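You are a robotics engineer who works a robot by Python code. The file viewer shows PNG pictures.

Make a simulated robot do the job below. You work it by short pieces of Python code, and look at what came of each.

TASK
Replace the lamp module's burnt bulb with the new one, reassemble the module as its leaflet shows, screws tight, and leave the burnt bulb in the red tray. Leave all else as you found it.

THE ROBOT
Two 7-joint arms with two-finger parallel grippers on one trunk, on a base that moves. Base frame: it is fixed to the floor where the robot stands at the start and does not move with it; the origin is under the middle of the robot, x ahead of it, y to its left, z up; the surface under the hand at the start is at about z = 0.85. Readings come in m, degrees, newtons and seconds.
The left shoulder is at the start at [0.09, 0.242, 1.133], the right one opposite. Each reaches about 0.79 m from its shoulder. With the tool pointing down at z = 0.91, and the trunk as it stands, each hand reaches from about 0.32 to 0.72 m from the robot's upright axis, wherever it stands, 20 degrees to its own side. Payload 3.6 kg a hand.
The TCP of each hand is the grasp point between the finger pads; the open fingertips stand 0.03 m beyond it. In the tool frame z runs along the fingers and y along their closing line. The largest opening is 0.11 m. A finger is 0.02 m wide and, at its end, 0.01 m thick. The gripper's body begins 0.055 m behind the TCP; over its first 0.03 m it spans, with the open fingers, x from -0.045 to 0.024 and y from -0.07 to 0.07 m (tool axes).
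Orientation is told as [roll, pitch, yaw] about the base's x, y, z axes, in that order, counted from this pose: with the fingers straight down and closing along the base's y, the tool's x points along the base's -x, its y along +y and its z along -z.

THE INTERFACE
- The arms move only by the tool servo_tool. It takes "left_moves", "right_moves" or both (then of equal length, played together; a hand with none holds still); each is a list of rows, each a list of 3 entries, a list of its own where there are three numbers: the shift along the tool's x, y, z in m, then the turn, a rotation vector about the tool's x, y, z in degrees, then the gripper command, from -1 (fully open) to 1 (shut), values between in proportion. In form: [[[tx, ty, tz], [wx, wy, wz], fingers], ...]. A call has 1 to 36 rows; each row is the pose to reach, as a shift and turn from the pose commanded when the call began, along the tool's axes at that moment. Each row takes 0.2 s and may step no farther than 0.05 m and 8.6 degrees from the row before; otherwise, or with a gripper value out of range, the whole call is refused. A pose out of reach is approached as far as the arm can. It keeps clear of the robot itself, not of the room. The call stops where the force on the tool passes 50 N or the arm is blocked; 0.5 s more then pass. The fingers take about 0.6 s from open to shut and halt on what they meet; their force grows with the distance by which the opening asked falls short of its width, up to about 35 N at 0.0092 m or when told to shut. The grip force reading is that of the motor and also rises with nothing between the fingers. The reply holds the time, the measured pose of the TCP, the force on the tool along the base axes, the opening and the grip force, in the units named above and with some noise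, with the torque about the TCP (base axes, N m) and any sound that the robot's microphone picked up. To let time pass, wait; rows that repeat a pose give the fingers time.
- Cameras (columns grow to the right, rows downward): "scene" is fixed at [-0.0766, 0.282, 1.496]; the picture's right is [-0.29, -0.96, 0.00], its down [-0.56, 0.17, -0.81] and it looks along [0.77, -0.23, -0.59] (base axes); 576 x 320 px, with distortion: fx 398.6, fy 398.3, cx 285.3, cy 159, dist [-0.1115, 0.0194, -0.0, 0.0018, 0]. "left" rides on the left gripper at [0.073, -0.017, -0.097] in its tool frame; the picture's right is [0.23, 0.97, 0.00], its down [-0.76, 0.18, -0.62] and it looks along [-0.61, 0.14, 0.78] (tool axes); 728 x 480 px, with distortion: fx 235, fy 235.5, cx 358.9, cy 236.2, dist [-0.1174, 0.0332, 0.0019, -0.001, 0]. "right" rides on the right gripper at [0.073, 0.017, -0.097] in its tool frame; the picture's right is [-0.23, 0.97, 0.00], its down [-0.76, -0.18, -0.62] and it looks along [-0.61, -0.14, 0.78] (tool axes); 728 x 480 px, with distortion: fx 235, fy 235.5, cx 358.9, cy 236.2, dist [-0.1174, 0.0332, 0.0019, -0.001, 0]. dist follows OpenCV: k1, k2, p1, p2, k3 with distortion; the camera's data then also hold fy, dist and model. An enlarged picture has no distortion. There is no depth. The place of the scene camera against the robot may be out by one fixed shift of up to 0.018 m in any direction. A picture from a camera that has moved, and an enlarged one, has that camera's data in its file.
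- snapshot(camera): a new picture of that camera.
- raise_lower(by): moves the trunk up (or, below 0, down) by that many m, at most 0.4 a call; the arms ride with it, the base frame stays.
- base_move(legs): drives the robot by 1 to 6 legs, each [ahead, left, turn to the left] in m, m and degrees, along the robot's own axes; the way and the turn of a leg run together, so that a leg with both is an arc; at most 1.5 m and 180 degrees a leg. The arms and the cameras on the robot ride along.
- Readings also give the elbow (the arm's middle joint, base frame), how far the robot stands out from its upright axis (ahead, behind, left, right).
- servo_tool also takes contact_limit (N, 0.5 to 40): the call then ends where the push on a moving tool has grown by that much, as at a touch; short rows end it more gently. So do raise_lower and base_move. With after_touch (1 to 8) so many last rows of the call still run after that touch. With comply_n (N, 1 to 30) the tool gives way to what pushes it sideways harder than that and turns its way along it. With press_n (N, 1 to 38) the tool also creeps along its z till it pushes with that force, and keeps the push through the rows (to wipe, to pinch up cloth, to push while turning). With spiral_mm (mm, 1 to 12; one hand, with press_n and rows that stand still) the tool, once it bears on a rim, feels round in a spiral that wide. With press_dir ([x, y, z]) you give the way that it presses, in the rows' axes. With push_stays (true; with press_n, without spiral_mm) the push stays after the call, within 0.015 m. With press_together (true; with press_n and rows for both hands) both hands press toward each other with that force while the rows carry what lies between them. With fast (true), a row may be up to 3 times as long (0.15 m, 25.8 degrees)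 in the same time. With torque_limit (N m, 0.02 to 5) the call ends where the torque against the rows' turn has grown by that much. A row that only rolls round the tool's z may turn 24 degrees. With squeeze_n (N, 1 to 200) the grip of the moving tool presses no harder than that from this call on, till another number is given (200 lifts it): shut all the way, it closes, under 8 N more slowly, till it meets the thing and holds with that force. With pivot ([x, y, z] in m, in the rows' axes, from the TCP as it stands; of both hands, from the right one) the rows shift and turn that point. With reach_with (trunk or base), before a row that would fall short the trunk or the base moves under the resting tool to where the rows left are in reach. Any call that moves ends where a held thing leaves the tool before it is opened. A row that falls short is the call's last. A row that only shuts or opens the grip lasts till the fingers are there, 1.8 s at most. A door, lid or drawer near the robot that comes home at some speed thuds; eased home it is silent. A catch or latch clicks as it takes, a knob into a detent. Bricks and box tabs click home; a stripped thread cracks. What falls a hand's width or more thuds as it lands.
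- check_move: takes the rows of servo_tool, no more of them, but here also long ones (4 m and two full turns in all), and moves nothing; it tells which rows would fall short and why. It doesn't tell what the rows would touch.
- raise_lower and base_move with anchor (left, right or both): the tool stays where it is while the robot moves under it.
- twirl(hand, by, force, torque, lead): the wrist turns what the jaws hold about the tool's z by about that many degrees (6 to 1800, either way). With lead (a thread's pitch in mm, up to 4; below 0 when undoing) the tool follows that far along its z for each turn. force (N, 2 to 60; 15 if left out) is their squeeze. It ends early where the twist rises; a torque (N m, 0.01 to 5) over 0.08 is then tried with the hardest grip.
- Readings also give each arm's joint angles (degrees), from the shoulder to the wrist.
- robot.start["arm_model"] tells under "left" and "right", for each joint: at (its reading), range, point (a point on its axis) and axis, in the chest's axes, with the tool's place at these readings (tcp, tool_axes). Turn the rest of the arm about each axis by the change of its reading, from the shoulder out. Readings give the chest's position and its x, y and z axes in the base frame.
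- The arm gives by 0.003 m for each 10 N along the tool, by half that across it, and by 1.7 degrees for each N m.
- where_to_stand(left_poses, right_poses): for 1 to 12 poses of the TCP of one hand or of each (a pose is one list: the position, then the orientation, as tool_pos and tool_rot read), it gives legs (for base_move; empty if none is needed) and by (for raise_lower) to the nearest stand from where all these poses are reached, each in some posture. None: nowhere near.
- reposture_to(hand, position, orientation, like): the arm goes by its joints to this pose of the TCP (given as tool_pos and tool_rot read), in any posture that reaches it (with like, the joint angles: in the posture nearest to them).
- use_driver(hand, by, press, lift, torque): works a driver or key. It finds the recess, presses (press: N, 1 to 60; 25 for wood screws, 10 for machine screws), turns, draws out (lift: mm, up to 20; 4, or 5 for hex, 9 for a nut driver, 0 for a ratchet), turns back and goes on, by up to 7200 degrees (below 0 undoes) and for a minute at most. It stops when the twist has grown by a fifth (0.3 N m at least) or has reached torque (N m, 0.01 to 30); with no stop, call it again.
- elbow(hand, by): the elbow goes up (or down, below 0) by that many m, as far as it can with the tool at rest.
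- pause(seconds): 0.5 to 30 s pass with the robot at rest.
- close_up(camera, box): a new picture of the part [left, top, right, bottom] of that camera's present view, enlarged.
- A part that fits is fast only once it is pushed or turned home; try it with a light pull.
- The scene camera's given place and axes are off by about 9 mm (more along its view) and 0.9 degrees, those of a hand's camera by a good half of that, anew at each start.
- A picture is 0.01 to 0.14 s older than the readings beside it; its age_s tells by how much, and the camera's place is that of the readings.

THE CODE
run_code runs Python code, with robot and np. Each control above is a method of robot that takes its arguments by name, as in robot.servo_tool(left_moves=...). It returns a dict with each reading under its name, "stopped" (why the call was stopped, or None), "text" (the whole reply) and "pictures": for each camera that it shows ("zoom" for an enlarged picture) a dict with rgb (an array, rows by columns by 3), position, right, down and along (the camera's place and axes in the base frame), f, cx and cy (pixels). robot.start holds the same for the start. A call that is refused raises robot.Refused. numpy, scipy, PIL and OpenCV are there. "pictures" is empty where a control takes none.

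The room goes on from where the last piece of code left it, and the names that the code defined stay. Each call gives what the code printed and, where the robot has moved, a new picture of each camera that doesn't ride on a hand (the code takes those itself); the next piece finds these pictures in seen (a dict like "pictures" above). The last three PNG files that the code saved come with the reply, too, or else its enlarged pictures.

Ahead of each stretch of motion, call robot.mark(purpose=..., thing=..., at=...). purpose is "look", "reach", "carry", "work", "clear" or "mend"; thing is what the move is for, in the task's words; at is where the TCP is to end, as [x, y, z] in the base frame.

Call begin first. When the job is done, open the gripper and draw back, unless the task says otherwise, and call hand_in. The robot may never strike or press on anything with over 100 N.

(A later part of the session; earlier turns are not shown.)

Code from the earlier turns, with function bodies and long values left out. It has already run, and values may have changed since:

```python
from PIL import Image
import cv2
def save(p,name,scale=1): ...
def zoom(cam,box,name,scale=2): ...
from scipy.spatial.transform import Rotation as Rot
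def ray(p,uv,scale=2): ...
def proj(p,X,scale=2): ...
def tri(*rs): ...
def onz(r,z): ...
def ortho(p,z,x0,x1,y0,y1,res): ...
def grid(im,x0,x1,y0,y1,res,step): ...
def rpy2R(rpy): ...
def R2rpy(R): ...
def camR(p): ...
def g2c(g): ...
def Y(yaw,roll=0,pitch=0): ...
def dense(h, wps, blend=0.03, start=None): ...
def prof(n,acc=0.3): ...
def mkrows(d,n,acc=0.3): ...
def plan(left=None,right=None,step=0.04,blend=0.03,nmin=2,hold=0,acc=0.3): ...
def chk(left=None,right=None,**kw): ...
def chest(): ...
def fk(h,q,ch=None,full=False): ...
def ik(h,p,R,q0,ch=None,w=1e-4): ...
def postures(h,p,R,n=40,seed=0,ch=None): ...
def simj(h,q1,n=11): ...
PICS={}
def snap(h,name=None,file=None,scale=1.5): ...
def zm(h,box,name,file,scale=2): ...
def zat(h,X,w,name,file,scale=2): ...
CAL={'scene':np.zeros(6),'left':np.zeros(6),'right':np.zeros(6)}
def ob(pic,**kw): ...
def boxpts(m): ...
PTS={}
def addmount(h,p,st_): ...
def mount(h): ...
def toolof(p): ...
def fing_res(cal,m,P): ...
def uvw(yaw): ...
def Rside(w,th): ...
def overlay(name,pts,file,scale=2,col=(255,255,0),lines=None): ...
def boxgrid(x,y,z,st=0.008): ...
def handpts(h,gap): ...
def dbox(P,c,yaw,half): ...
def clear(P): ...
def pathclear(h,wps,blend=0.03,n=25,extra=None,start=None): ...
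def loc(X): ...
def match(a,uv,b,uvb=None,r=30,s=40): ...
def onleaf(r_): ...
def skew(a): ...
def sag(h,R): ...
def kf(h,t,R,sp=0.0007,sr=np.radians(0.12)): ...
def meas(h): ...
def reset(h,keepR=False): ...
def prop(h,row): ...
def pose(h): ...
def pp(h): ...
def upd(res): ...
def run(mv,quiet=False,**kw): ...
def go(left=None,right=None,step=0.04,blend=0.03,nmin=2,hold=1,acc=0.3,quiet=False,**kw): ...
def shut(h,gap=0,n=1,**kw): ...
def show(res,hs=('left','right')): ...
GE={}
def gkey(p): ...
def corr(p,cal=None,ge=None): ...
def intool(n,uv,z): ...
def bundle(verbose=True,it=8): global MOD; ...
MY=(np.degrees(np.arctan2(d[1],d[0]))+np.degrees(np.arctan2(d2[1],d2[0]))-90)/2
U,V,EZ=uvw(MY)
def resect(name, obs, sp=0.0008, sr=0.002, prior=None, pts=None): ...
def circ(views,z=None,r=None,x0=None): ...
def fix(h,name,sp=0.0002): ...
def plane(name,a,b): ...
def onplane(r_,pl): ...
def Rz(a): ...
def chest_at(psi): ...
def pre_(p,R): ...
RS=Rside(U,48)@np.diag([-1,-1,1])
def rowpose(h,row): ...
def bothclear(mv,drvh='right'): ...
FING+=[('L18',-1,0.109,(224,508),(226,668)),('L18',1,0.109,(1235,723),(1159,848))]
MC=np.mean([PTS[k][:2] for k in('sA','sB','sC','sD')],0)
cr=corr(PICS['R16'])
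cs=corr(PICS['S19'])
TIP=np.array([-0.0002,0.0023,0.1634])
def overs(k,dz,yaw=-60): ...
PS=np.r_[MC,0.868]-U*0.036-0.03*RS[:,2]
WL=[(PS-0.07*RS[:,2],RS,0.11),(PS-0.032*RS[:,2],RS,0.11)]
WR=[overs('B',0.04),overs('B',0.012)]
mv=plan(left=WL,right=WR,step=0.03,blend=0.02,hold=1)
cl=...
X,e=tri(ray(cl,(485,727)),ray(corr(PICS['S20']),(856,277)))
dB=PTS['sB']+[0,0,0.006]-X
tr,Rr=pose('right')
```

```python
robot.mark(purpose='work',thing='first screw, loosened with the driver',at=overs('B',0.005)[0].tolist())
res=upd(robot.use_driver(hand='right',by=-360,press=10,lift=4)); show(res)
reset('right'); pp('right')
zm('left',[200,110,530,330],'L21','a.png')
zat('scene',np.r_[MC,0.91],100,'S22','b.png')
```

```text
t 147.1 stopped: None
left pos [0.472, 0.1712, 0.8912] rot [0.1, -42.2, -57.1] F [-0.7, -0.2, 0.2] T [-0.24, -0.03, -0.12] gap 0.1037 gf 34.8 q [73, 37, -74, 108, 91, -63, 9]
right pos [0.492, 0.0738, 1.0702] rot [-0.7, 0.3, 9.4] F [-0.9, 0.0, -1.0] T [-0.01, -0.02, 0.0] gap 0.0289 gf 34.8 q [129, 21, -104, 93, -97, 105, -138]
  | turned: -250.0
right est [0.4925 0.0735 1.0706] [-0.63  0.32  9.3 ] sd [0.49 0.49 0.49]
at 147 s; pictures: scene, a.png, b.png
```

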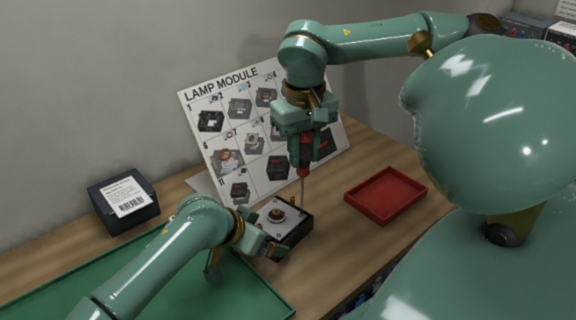

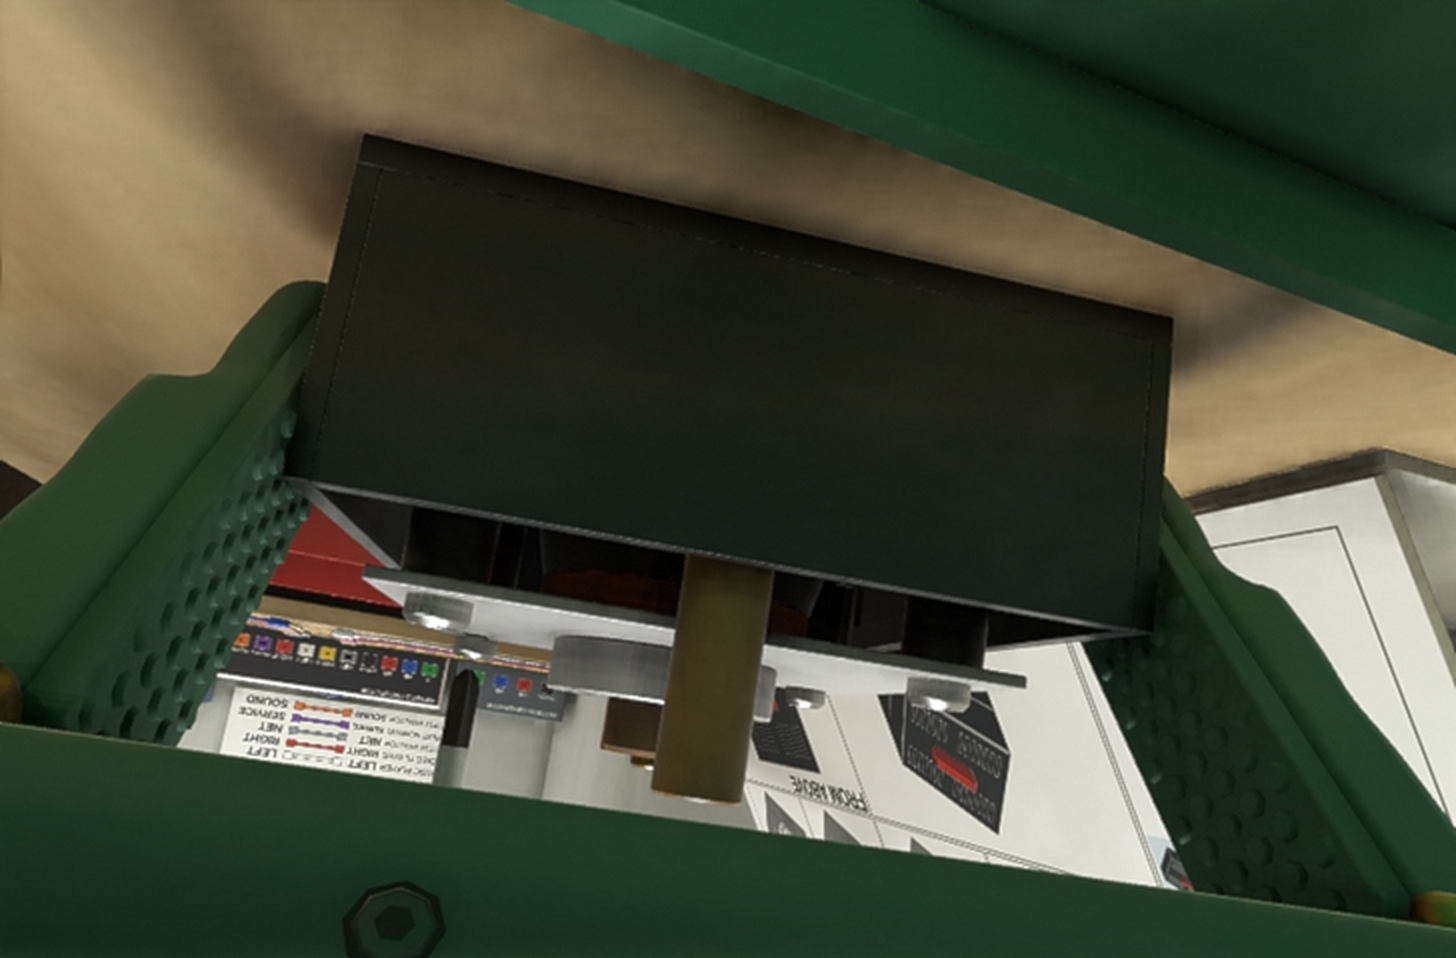

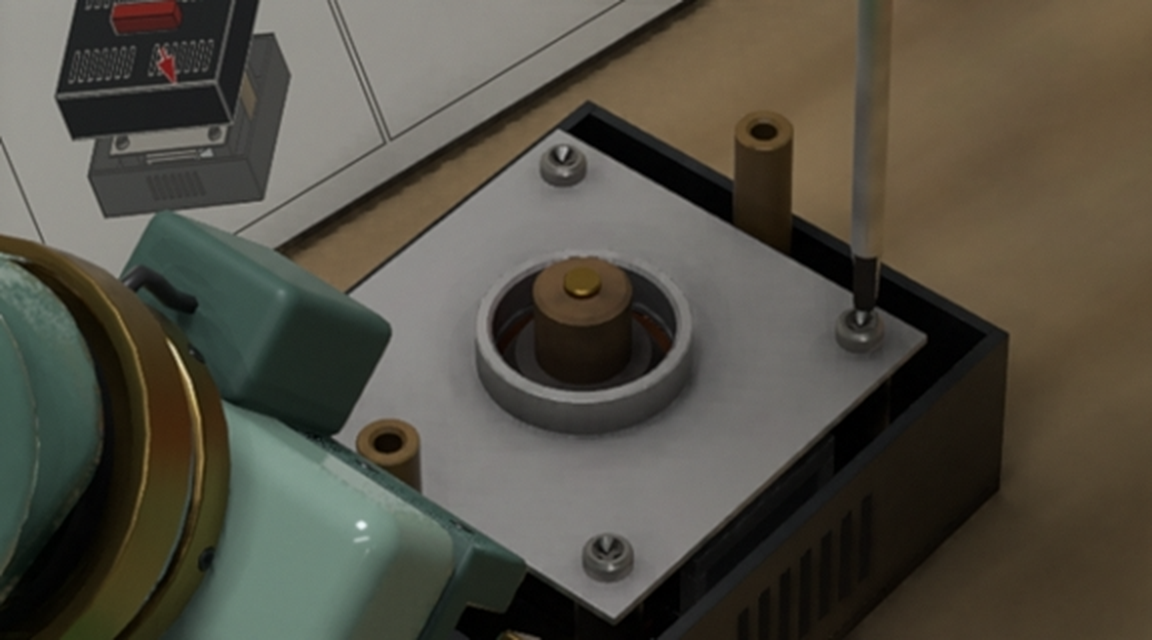

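```python
def crop(name,uv,w,k=8):
    p=PICS[name]; im=Image.fromarray(np.asarray(p['rgb']).astype(np.uint8)); u,v=np.array(uv)/2
    return im.transform((w*k,w*k),Image.EXTENT,(u-w/2,v-w/2,u+w/2,v+w/2),Image.BICUBIC)
def strip(ims,file):
    W=sum(i.width for i in ims); o=Image.new('RGB',(W,ims[0].height)); x=0
    for i in ims: o.paste(i,(x,0)); x+=i.width
    o.save(file)
strip([crop('L20',(470,660),70),crop('L21',(470,660),70)],'a.png')
zm('right',[264,90,464,222],'R18','b.png')
```

```text
at 147 s; pictures: a.png, b.png
```

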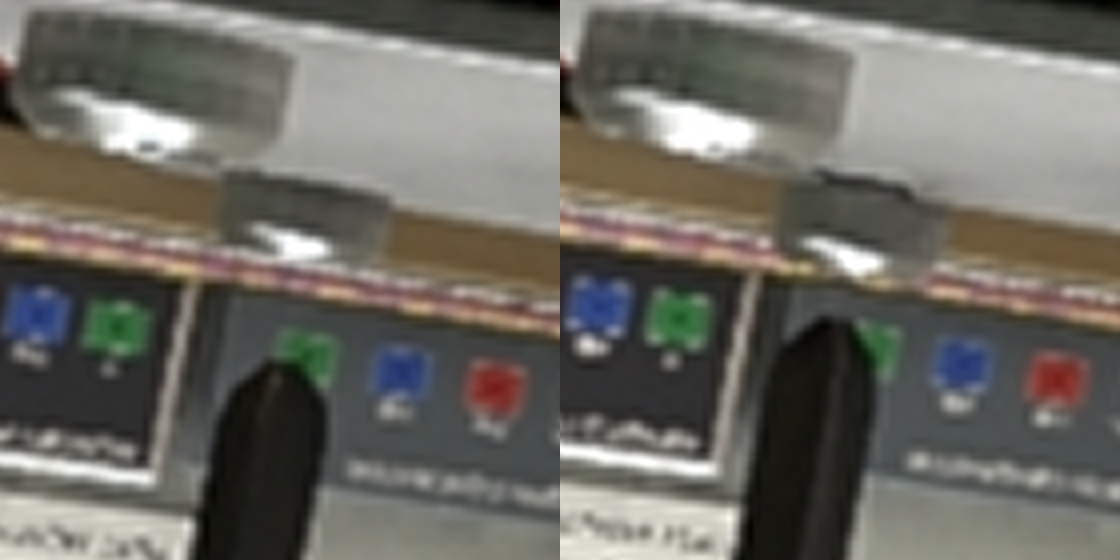

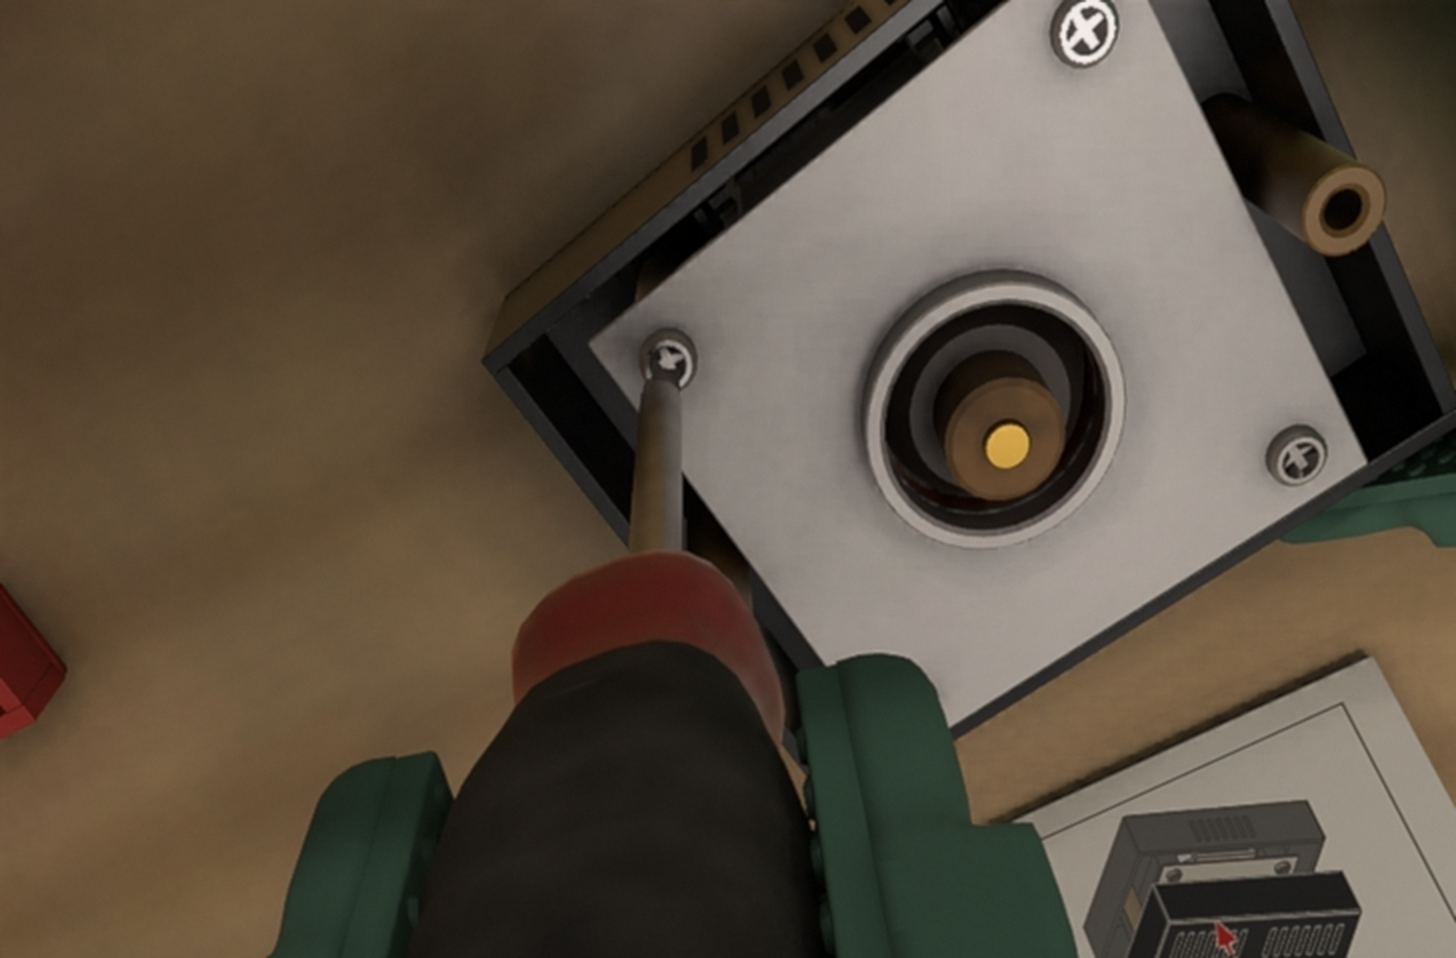

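```python
def top(name,X,half=0.007,res=0.00005):
    X=np.array(X); return Image.fromarray(ortho(corr(PICS[name]),X[2],X[0]-half,X[0]+half,X[1]-half,X[1]+half,res))
def crossang(name,X,depth=0.002):
    X=np.array(X)-[0,0,depth]; im=np.array(top(name,X).convert('L')).astype(float); n=im.shape[0]
    xs=(n/2-np.arange(n))*0.05; XX,YY=np.meshgrid(xs,xs,indexing='ij'); r_=np.hypot(XX,YY); m=(r_>1.0)&(r_<2.3)
    z=((im-im[m].mean())*np.exp(4j*np.arctan2(YY,XX)))[m].sum(); return np.degrees(np.angle(z))/4,abs(z)/m.sum()
zm('right',[300,40,500,172],'R19',None)
cr=resect('R18',dict(hB=(481,361),pB=(588,343),pD=(1367,461),sD=(1299,457),sC=(1087,31),**{'post-':(1344,210)},LF=(1341,704)),prior=pose('right'))
strip([top('R17',PTS['sA']),top('L10',PTS['sD']),top('R18',PTS['sD']),top('L10',PTS['sC']),top('R17',PTS['sB'])],'a.png')
for n,k in(('R17','sA'),('L10','sD'),('R18','sD'),('L10','sC'),('R17','sB')): print(k,crossang(n,PTS[k],0.001))
c_=intool('R16',(668,395),0.1475)[:2]
for uv in((662,357),(686,367)):
    d=intool('R16',uv,0.159)[:2]-c_; print(d,np.degrees(np.arctan2(d[1],d[0])))
print(intool('R18',(663,397),0.1475))
```

```text
R18 err mm [ 0.5  1.1 -0.5] deg [-0.08 -0.01  0.1 ] res 1.8 tcp [0.4935 0.0743 1.0706] [-0.64  0.34  9.29]
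sA (np.float64(37.694776981039794), np.float64(21.44984988428641))
sD (np.float64(39.536225139929606), np.float64(7.939481564949409))
sD (np.float64(38.87119865371441), np.float64(12.548982530474797))
sC (np.float64(38.998227014038115), np.float64(24.119252284303876))
sB (np.float64(39.39882312772497), np.float64(36.95831855522135))
[ 2.2609 -0.3776] -9.481833995643886
[0.0835 2.7843] 88.28174185132657
[ -0.1133   1.5671 147.5   ]
at 147 s; pictures: a.png
```

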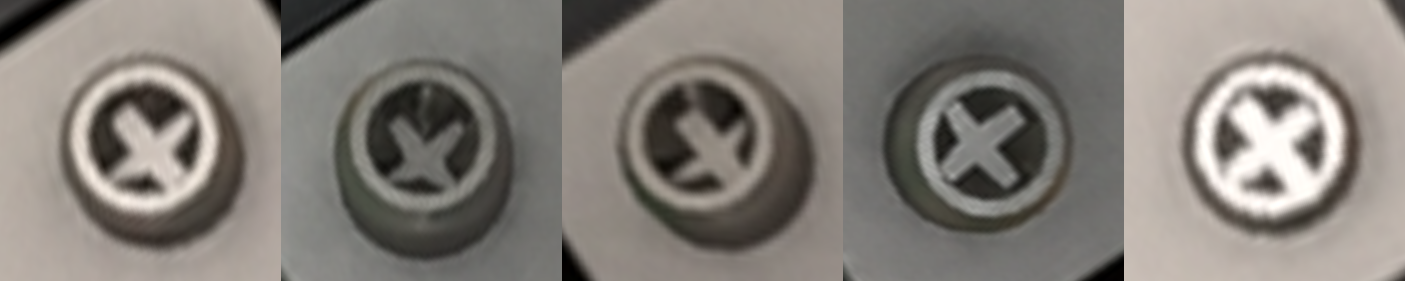

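```python
MODK=['sA','sB','sC','sD','pA','pB','pC','pD','hA','hB','hC','hD','post+','post-','tip']
M0={k:PTS[k].copy() for k in MODK}; MC0=MC.copy(); MY0=MY; REFS='S20'
def submatch(a,uv,b,uvb,r=26,s=25):
    def G(n): return cv2.resize(cv2.cvtColor(np.asarray(PICS[n]['rgb']).astype(np.uint8),cv2.COLOR_RGB2GRAY),None,fx=2,fy=2,interpolation=cv2.INTER_CUBIC).astype(np.float32)
    A,B=G(a),G(b); T=cv2.getRectSubPix(A,(2*r+1,2*r+1),tuple(map(float,uv))); I=cv2.getRectSubPix(B,(2*(r+s)+1,)*2,tuple(map(float,uvb)))
    m=cv2.matchTemplate(I,T,cv2.TM_CCOEFF_NORMED); _,mx,_,(x,y)=cv2.minMaxLoc(m); dx=dy=0
    if 0<x<2*s: dx=0.5*(m[y,x-1]-m[y,x+1])/(m[y,x-1]-2*m[y,x]+m[y,x+1])
    if 0<y<2*s: dy=0.5*(m[y-1,x]-m[y+1,x])/(m[y-1,x]-2*m[y,x]+m[y+1,x])
    return np.array(uvb)+[x+dx-s,y+dy-s],mx
def rigid(A,B):
    a,b=A.mean(0),B.mean(0); H=(A-a).T@(B-b); th=np.arctan2(H[0,1]-H[1,0],H[0,0]+H[1,1]); Rm=np.array([[np.cos(th),-np.sin(th)],[np.sin(th),np.cos(th)]]); return Rm,b-Rm@a,th
SBOX=None
def reg(keys=('post+','post-','hA','hB','pB','pC','pA'),name='Sx',file=None,thr=0.85):
    global MC,MY,U,V
    u,v=proj(corr(PICS['S0']),np.r_[MC0,0.91],1)[0]; hh=100*320/576
    zm('scene',[u-50,v-hh/2,u+50,v+hh/2],name,file); c0=corr(PICS[REFS]); c=corr(PICS[name]); A=[];B=[];ks=[]
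    for k in keys:
        uv,mx=submatch(REFS,proj(c0,M0[k])[0],name,proj(c,PTS[k])[0])
        if mx>thr: A.append(M0[k][:2]); B.append(onz(ray(c,uv),M0[k][2])[:2]); ks.append(k)
    if len(A)<2: print('reg failed',ks); return
    A=np.array(A);B=np.array(B); Rm,t,th=rigid(A,B)
    for k in M0: PTS[k]=np.r_[Rm@M0[k][:2]+t,M0[k][2]]
    MC=Rm@MC0+t; MY=MY0+np.degrees(th); U,V,_=uvw(MY)
    print('module shift mm',((MC-MC0)*1000).round(2),'turn',round(np.degrees(th),2),ks,'res',(np.abs(A@Rm.T+t-B).max()*1000).round(2))
reg()
TIP=np.array([-0.0002,0.0016,0.1634])
fix('right','R18')
def toscrew(k,yaw=-56,dz=0.005):
    t,R=pose('right'); robot.mark(purpose='reach',thing='screw '+k+' with the driver',at=overs(k,dz,yaw)[0].tolist())
    go(right=[(t+[0,0,0.012],R),overs(k,0.016,yaw),overs(k,dz,yaw)],step=0.035,blend=0.008)
def aimcheck(k,name,file='b.png'):
    zm('right',[264,90,464,222],name,None); p=PICS[name]; c=corr(p); t,R=pose('right')
    GE[gkey(p)]=np.r_[t-toolof(p)[0],Rot.from_matrix(R@toolof(p)[1].T).as_rotvec()]
    overlay(name,[PTS['s'+k],t+R@TIP,np.r_[(t+R@TIP)[:2],PTS['s'+k][2]]],'tmp.png'); 
    a=Image.open('tmp.png').crop((520,220,820,520)).resize((600,600),Image.LANCZOS)
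    zat('scene',PTS['s'+k]+[0,0,0.005],96,'St',None); overlay('St',[PTS['s'+k],t+R@TIP],'tmp.png'); b=Image.open('tmp.png').crop((476,220,676,420)).resize((600,600),Image.LANCZOS)
    import os; os.remove('tmp.png'); strip([a,b],file)
toscrew('A'); aimcheck('A','R20')
```

```text
module shift mm [-0.37 -0.25] turn -0.07 ['post+', 'post-', 'hA', 'hB', 'pB', 'pC', 'pA'] res 0.07
right est [0.4934 0.0742 1.0706] [-0.63  0.33  9.29] sd [0.19 0.19 0.19]
t 150.9 stopped: None
right pos [0.5494, 0.1124, 1.0708] rot [-0.2, 0.0, -55.6] F [0.1, -0.2, -1.2] T [0.0, -0.03, 0.0] gap 0.0289 gf 35.2 q [125, 11, -105, 71, -99, 108, -86]
  innov mm [-2.2 -0.7 -1. ] [-1.1 -1.   0.7] deg [-0.11  0.17  0.4 ]
right est [0.5506 0.1126 1.0716] [ -0.17  -0.03 -55.75] sd [0.35 0.35 0.35]
at 151 s; pictures: scene, b.png
```

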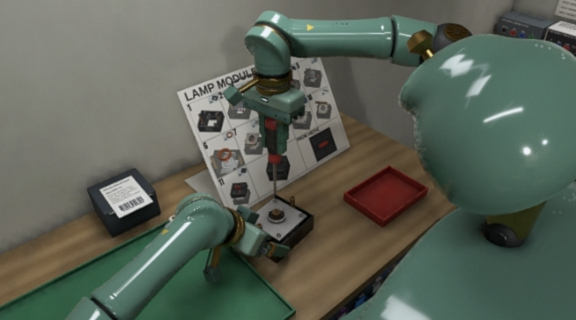

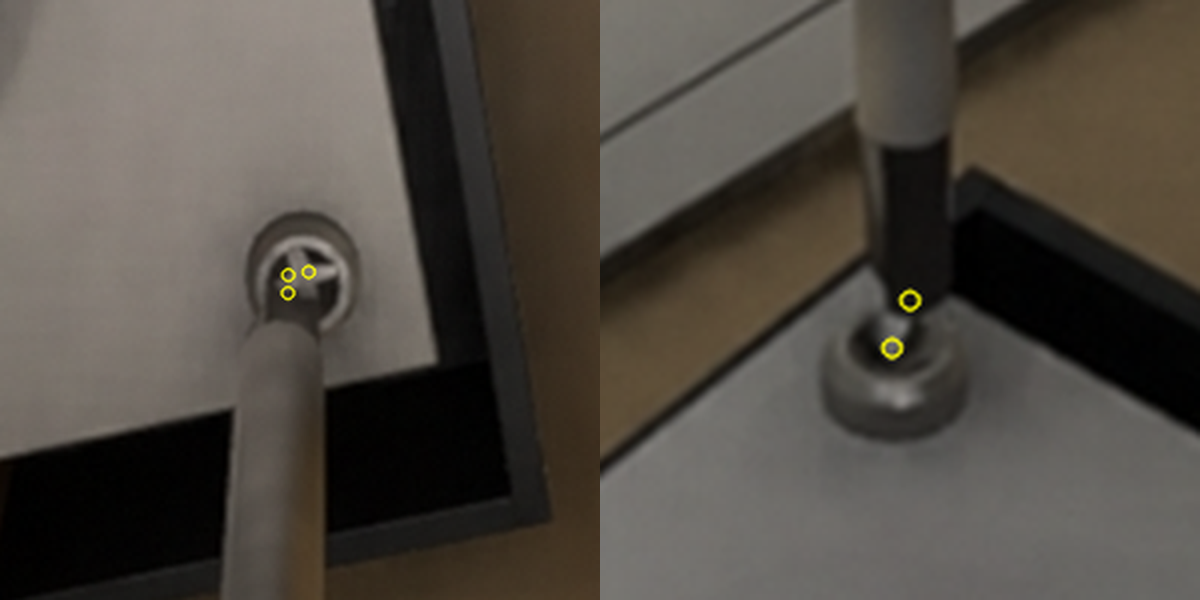

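```python
def drive(k,by,what,**kw):
    robot.mark(purpose='work',thing=what,at=pose('right')[0].tolist())
    res=upd(robot.use_driver(hand='right',by=by,press=kw.pop('press',10),lift=4,**kw)); show(res); reset('right'); return res
def heads(name,file='a.png',ks='ABCD'):
    ims=[]
    for k in ks:
        p=zat('left',PTS['s'+k],122,name+k,None); uv=proj(corr(p),PTS['s'+k])[0]; ims.append(crop(name+k,uv,100,3))
    strip(ims,file)
heads('H0','c.png')
drive('A',-180,'second screw, loosened with the driver')
heads('H1'); reg()
```

```text
t 181.0 stopped: None
left pos [0.4719, 0.1711, 0.8911] rot [-0.1, -42.4, -57.1] F [-0.3, -0.6, 0.4] T [-0.13, -0.06, 0.01] gap 0.1037 gf 35.0 q [73, 37, -74, 108, 91, -62, 9]
right pos [0.5525, 0.1099, 1.0658] rot [0.1, 0.6, -26.5] F [0.4, 0.8, -1.4] T [0.01, 0.03, 0.02] gap 0.0289 gf 35.3 q [126, 12, -106, 71, -98, 106, -115]
  | turned: -179.0
module shift mm [-0.47 -0.43] turn -0.09 ['post+', 'post-', 'hB', 'pB', 'pC'] res 0.1
at 181 s; pictures: scene, c.png, a.png
```

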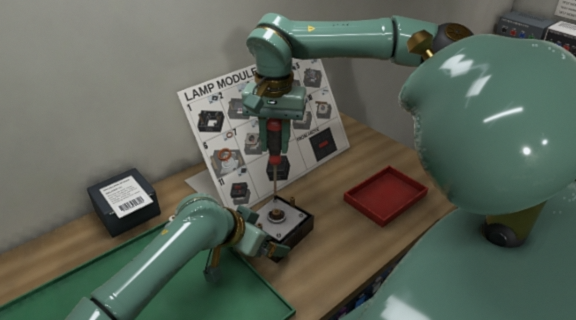

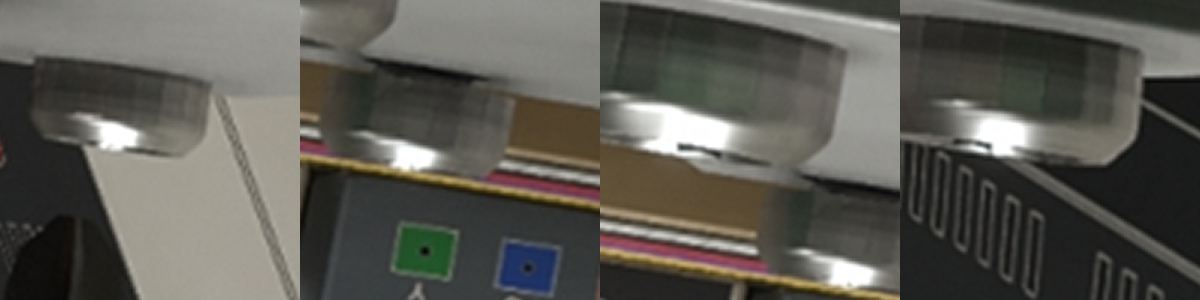

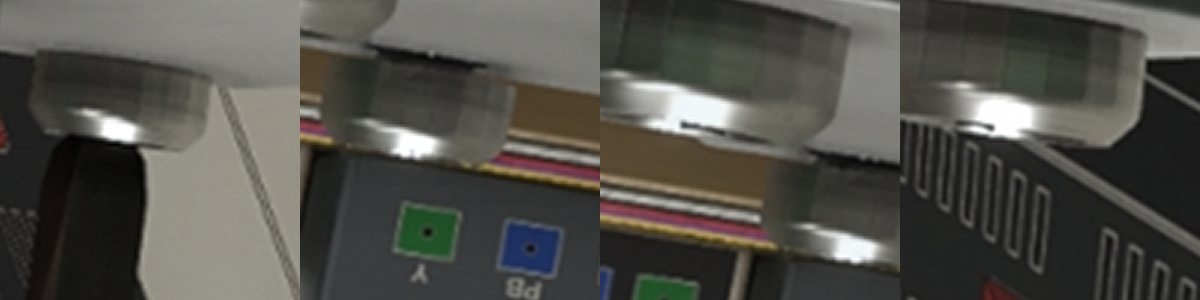

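```python
def headpair(a,b,k,file='a.png',w=110):
    ua=proj(corr(PICS[a]),PTS['s'+k])[0]; ub=proj(corr(PICS[b]),PTS['s'+k])[0]
    sh=2*np.array([PICS[b]['cx']-PICS[a]['cx'],PICS[b]['cy']-PICS[a]['cy']]); print(ua,ub,sh,PICS[a]['f'],PICS[b]['f'])
    strip([crop(a,ua,w,6),crop(b,ua+sh,w,6)],file)
headpair('H0A','H1A','A')
zm('right',[264,90,464,222],'R21','b.png')
```

```text
[707.7041 469.7632] [719.3101 466.529 ] [15.6 -1.8] 1366.3 1352.5
at 181 s; pictures: a.png, b.png
```

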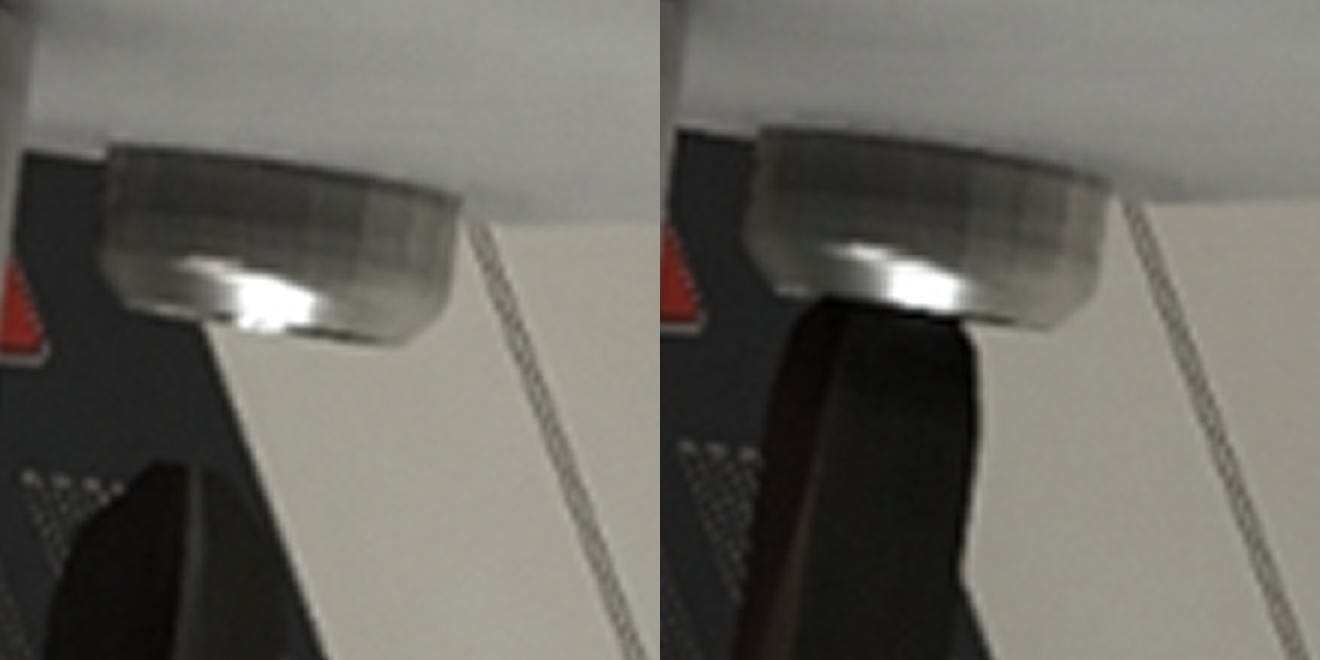

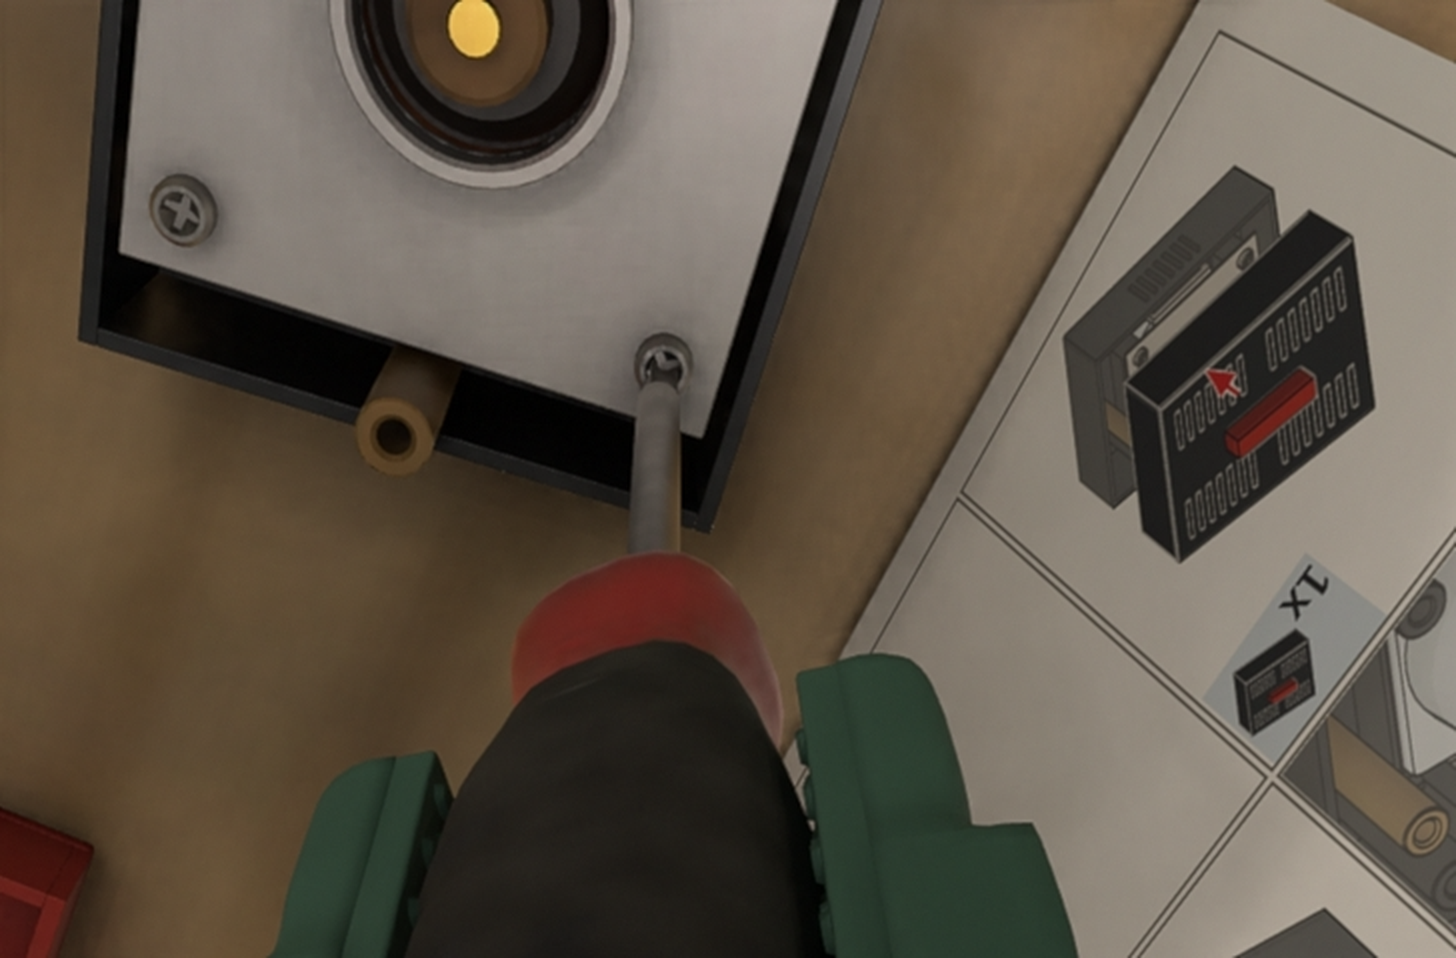

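```python
TIP=intool('R21',(659,398),0.1475)/1000; TIP=np.array([TIP[0]*1.1,TIP[1]*1.1,0.164]); print(TIP)
resect('R21',dict(hB=(78,342),pB=(119,253),pA=(703,440),hA=(713,534),**{'post+':(394,436)},LF=(1219,32)),prior=pose('right')); fix('right','R21')
toscrew('D'); aimcheck('D','R22')
zm('scene',[190,120,350,260],'S23','a.png')
```

```text
[-0.0001  0.0011  0.164 ]
R21 err mm [ 0.4  1.  -0.6] deg [ 0.17 -0.    0.04] res 2.2 tcp [0.5529 0.1109 1.0656] [  0.19   0.58 -26.61]
right est [0.5529 0.1107 1.0661] [  0.12   0.57 -26.59] sd [0.19 0.19 0.19]
t 183.0 stopped: None
right pos [0.5122, 0.1751, 1.0709] rot [0.3, -0.1, -56.1] F [0.9, 0.6, -0.9] T [0.01, 0.02, 0.03] gap 0.0289 gf 35.0 q [127, 1, -106, 66, -94, 106, -80]
  innov mm [-0.5  1.9 -1.4] [-1.  -0.2 -0.3] deg [ 0.08 -0.3  -0.1 ]
right est [0.5123 0.1738 1.0717] [  0.16  -0.11 -56.1 ] sd [0.35 0.35 0.35]
at 183 s; pictures: scene, b.png, a.png
```

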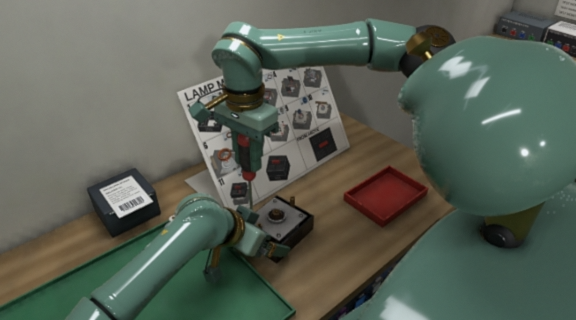

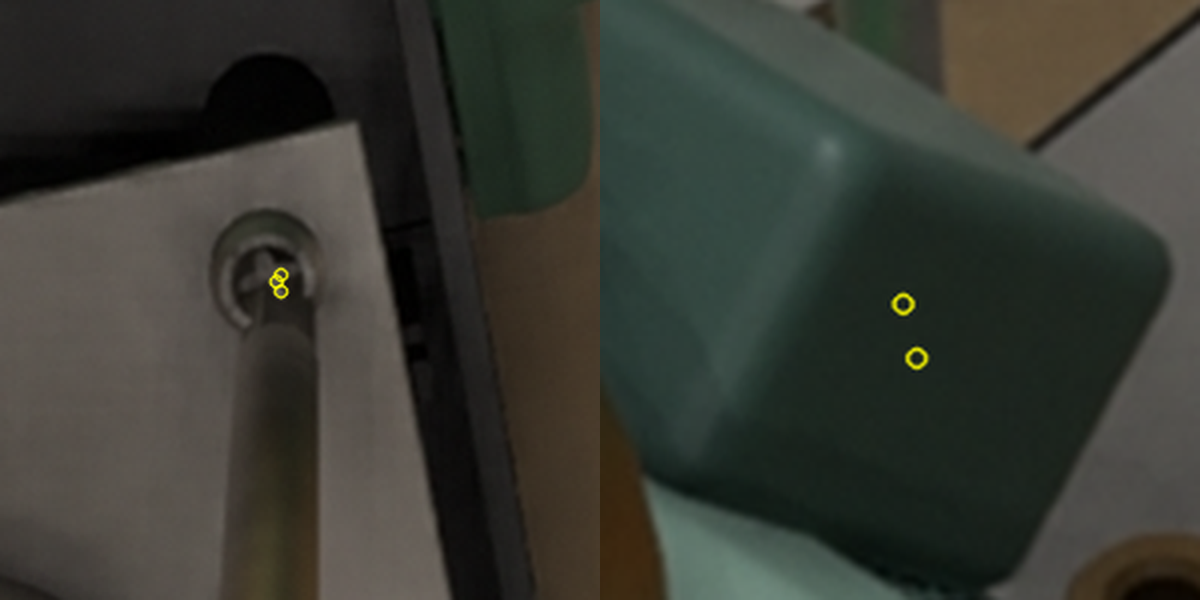

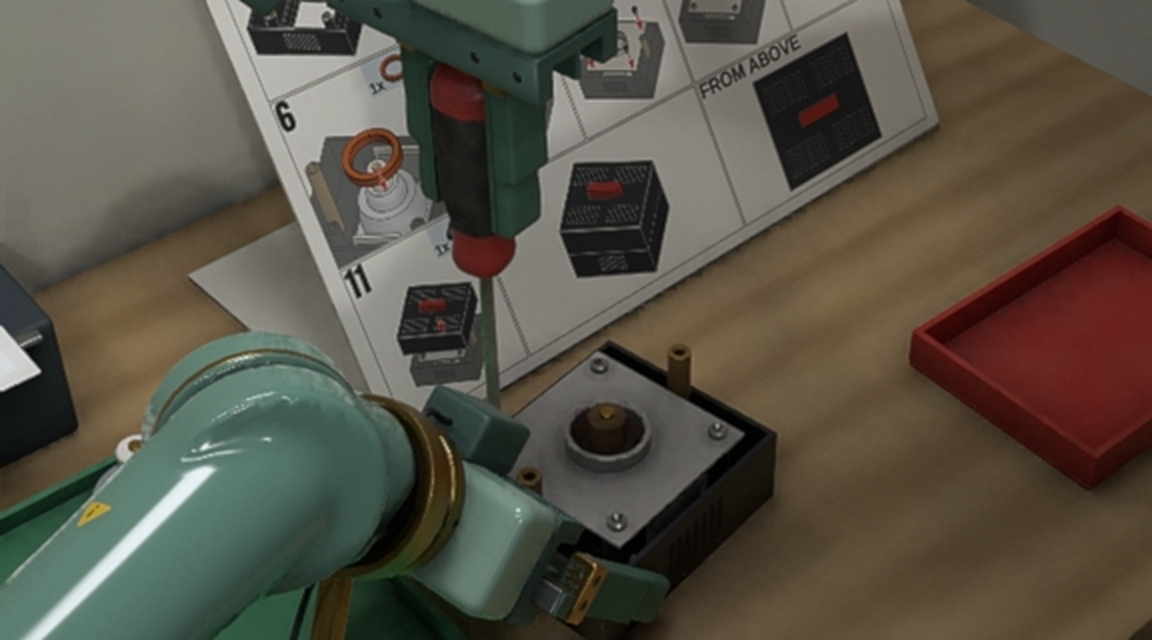

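```python
heads('H1',file='c.png',ks='D')
drive('D',-200,'third screw, loosened with the driver')
heads('H2',ks='D'); headpair('H1D','H2D','D',w=150); reg()
zm('right',[264,90,464,222],'R23','b.png')
```

```text
t 231.8 stopped: None
left pos [0.472, 0.1712, 0.8912] rot [0.2, -42.1, -57.1] F [-0.7, -0.2, 0.5] T [-0.19, -0.16, -0.18] gap 0.1037 gf 34.5 q [74, 37, -74, 109, 91, -63, 10]
right pos [0.514, 0.1744, 1.0663] rot [-0.6, 0.2, -38.5] F [0.2, 0.9, -0.4] T [0.02, -0.03, 0.02] gap 0.0289 gf 34.9 q [127, 0, -108, 65, -92, 105, -98]
  | turned: -199.0
[705.5804 464.9363] [706.9979 467.1169] [0. 0.] 1340.3 1340.3
module shift mm [-0.44 -0.4 ] turn -0.14 ['post+', 'post-', 'hA', 'hB', 'pB', 'pC', 'pA'] res 0.11
at 232 s; pictures: scene, c.png, a.png, b.png
```

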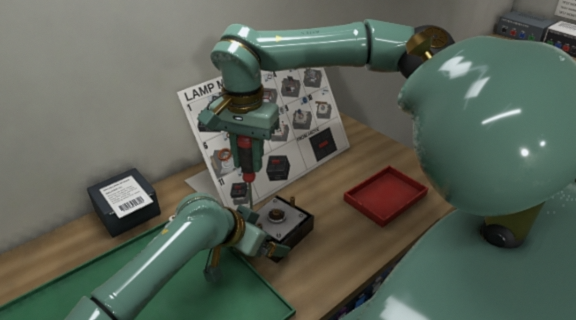

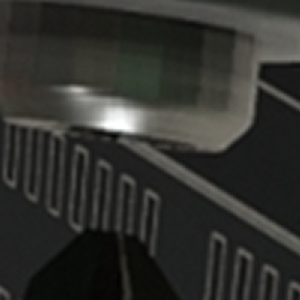

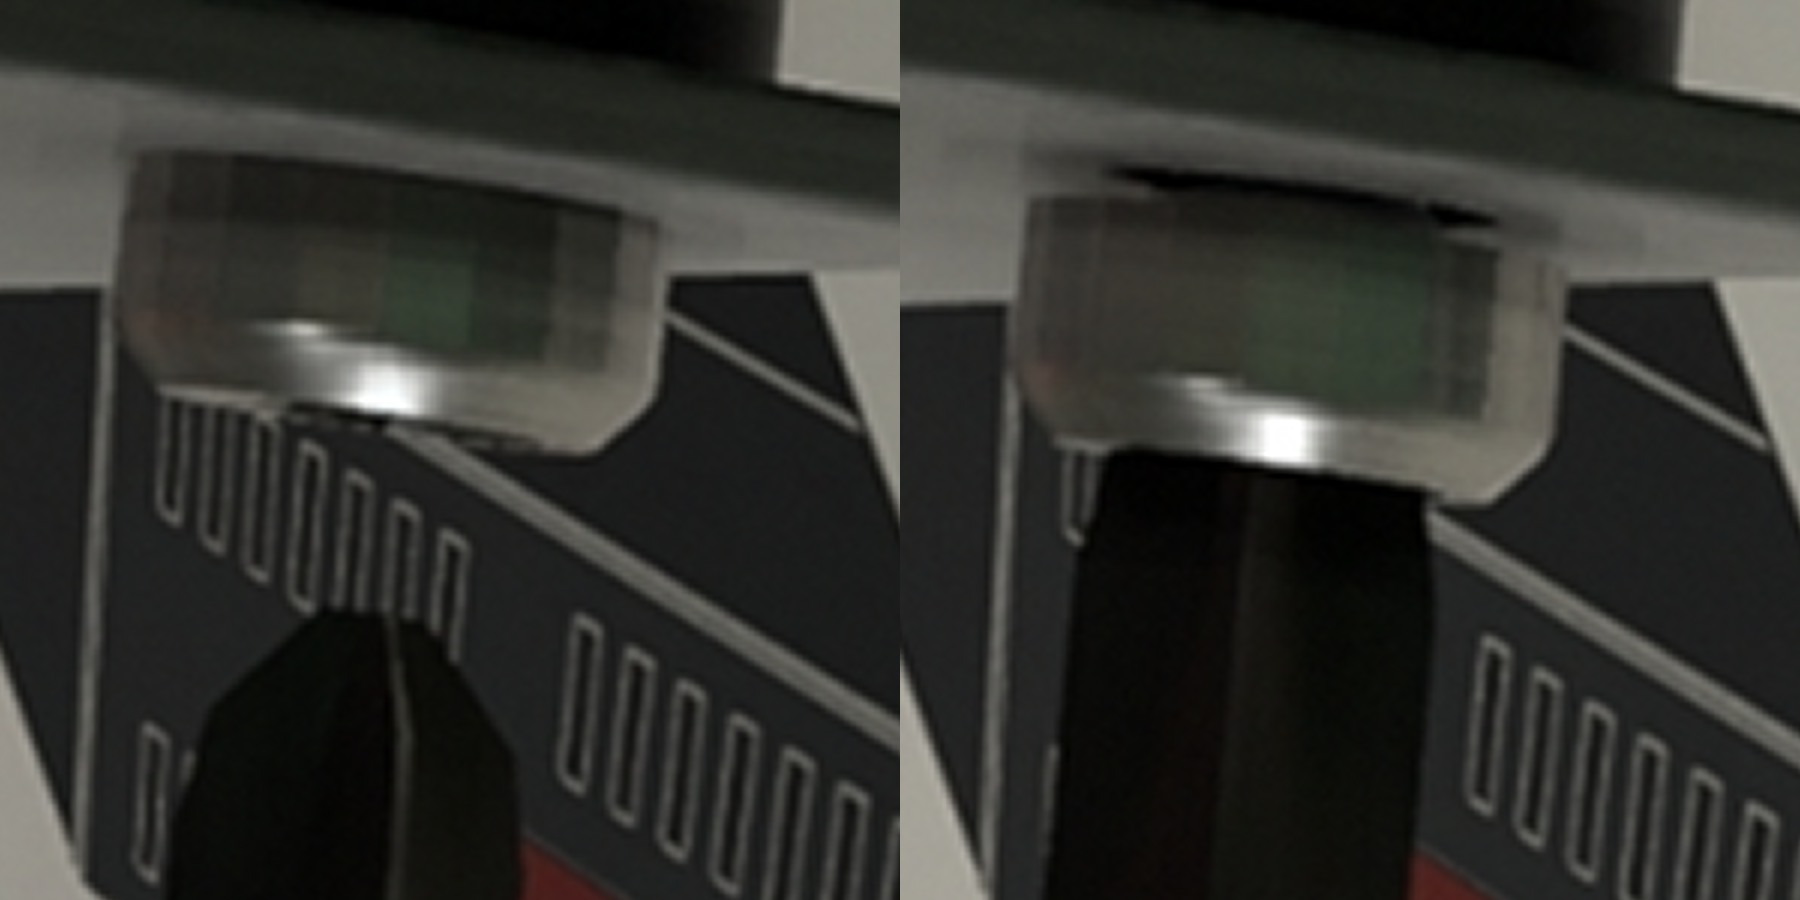

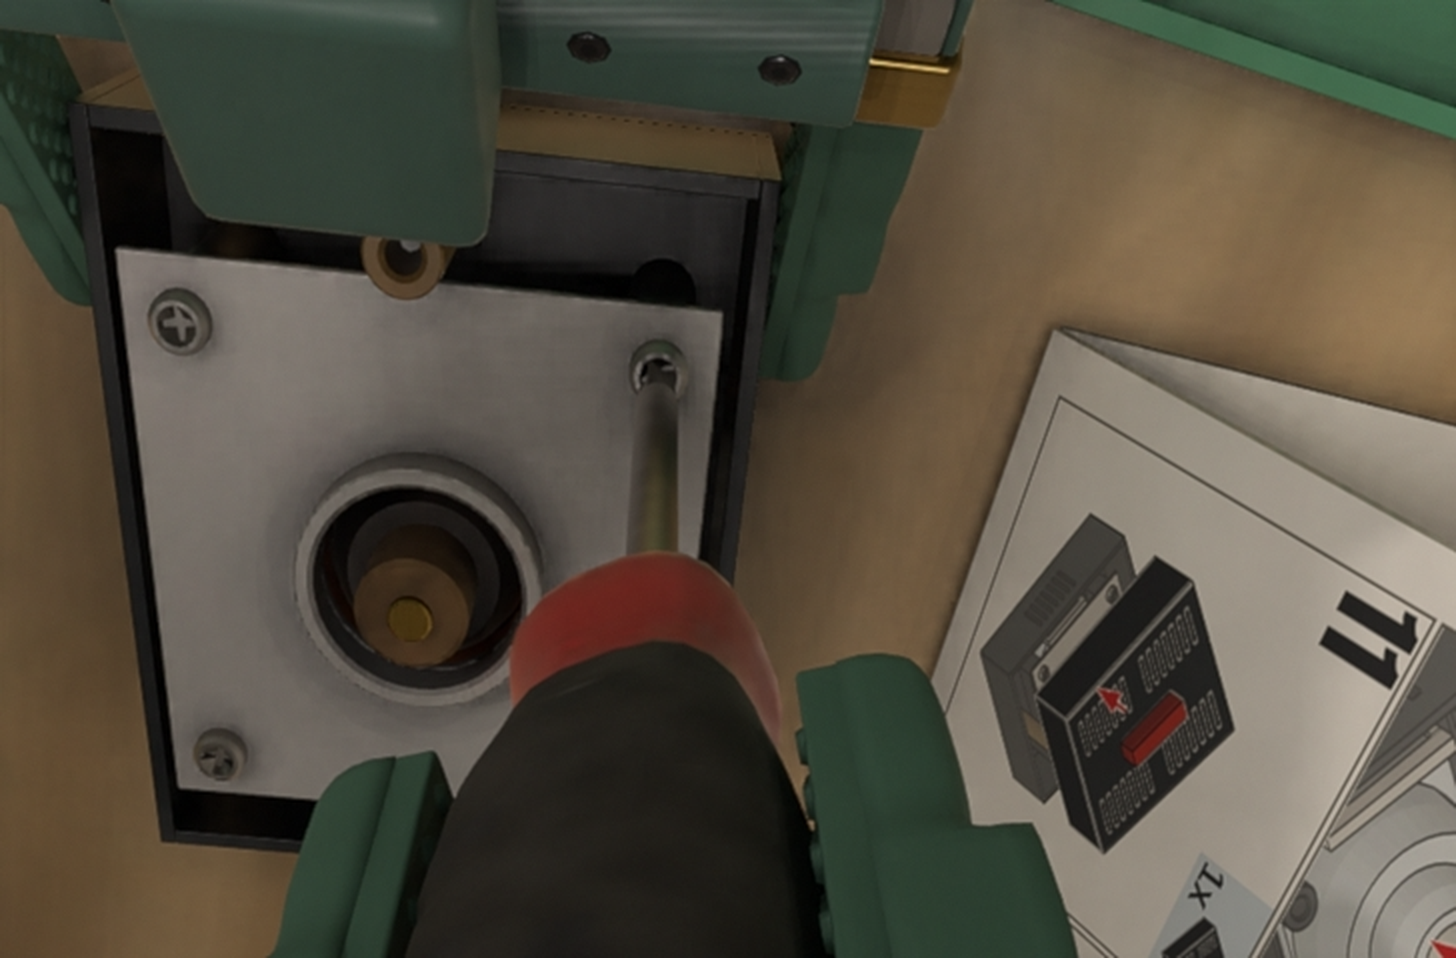

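```python
cr=resect('R23',dict(hC=(69,104),pC=(116,248),pD=(722,311),hD=(781,179),hB=(160,841),sC=(179,323),LF=(1060,396)),prior=pose('right')); fix('right','R23')
tl,Rl=pose('left')
for uv in((215,218),(480,244)): print([ (loc(onz(ray(cr,uv),z))*1000).round(0).tolist() for z in(0.97,1.0)])
TIP=intool('R23',(657,399),0.1475)/1000; TIP=np.array([TIP[0]*1.1,TIP[1]*1.1,0.164]); print(TIP)
t,R=pose('right'); robot.mark(purpose='reach',thing='screw C with the driver',at=overs('C',0.005,-56)[0].tolist())
pm=(overs('C',0.018,-56)[0]+overs('D',0.018,-56)[0])/2+U*0.012
go(right=[(t+[0,0,0.013],R),(pm,Y(-50)),overs('C',0.016,-56),overs('C',0.005,-56)],step=0.03,blend=0.012)
aimcheck('C','R24')
```

```text
R23 err mm [-0.2  0.2 -1.7] deg [0.01 0.08 0.11] res 1.3 tcp [0.514  0.1747 1.0659] [ -0.56   0.19 -38.45]
right est [0.5141 0.1747 1.0659] [ -0.56   0.17 -38.49] sd [0.19 0.19 0.19]
[[-65.0, -13.0, 970.0], [-72.0, -5.0, 1000.0]]
[[-65.0, 15.0, 970.0], [-72.0, 18.0, 1000.0]]
[-0.0002  0.0007  0.164 ]
t 233.5 stopped: None
right pos [0.4509, 0.1343, 1.0726] rot [0.1, 0.1, -56.1] F [0.0, -0.3, -0.6] T [-0.01, -0.01, -0.01] gap 0.0289 gf 34.9 q [131, 11, -103, 90, -92, 101, -64]
  innov mm [-2.  -0.1  0.3] [-2.4 -1.3  0. ] deg [ 0.14 -0.03 -0.1 ]
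right est [0.4519 0.1341 1.0723] [  0.11   0.06 -56.07] sd [0.32 0.32 0.32]
at 234 s; pictures: scene, b.png
```

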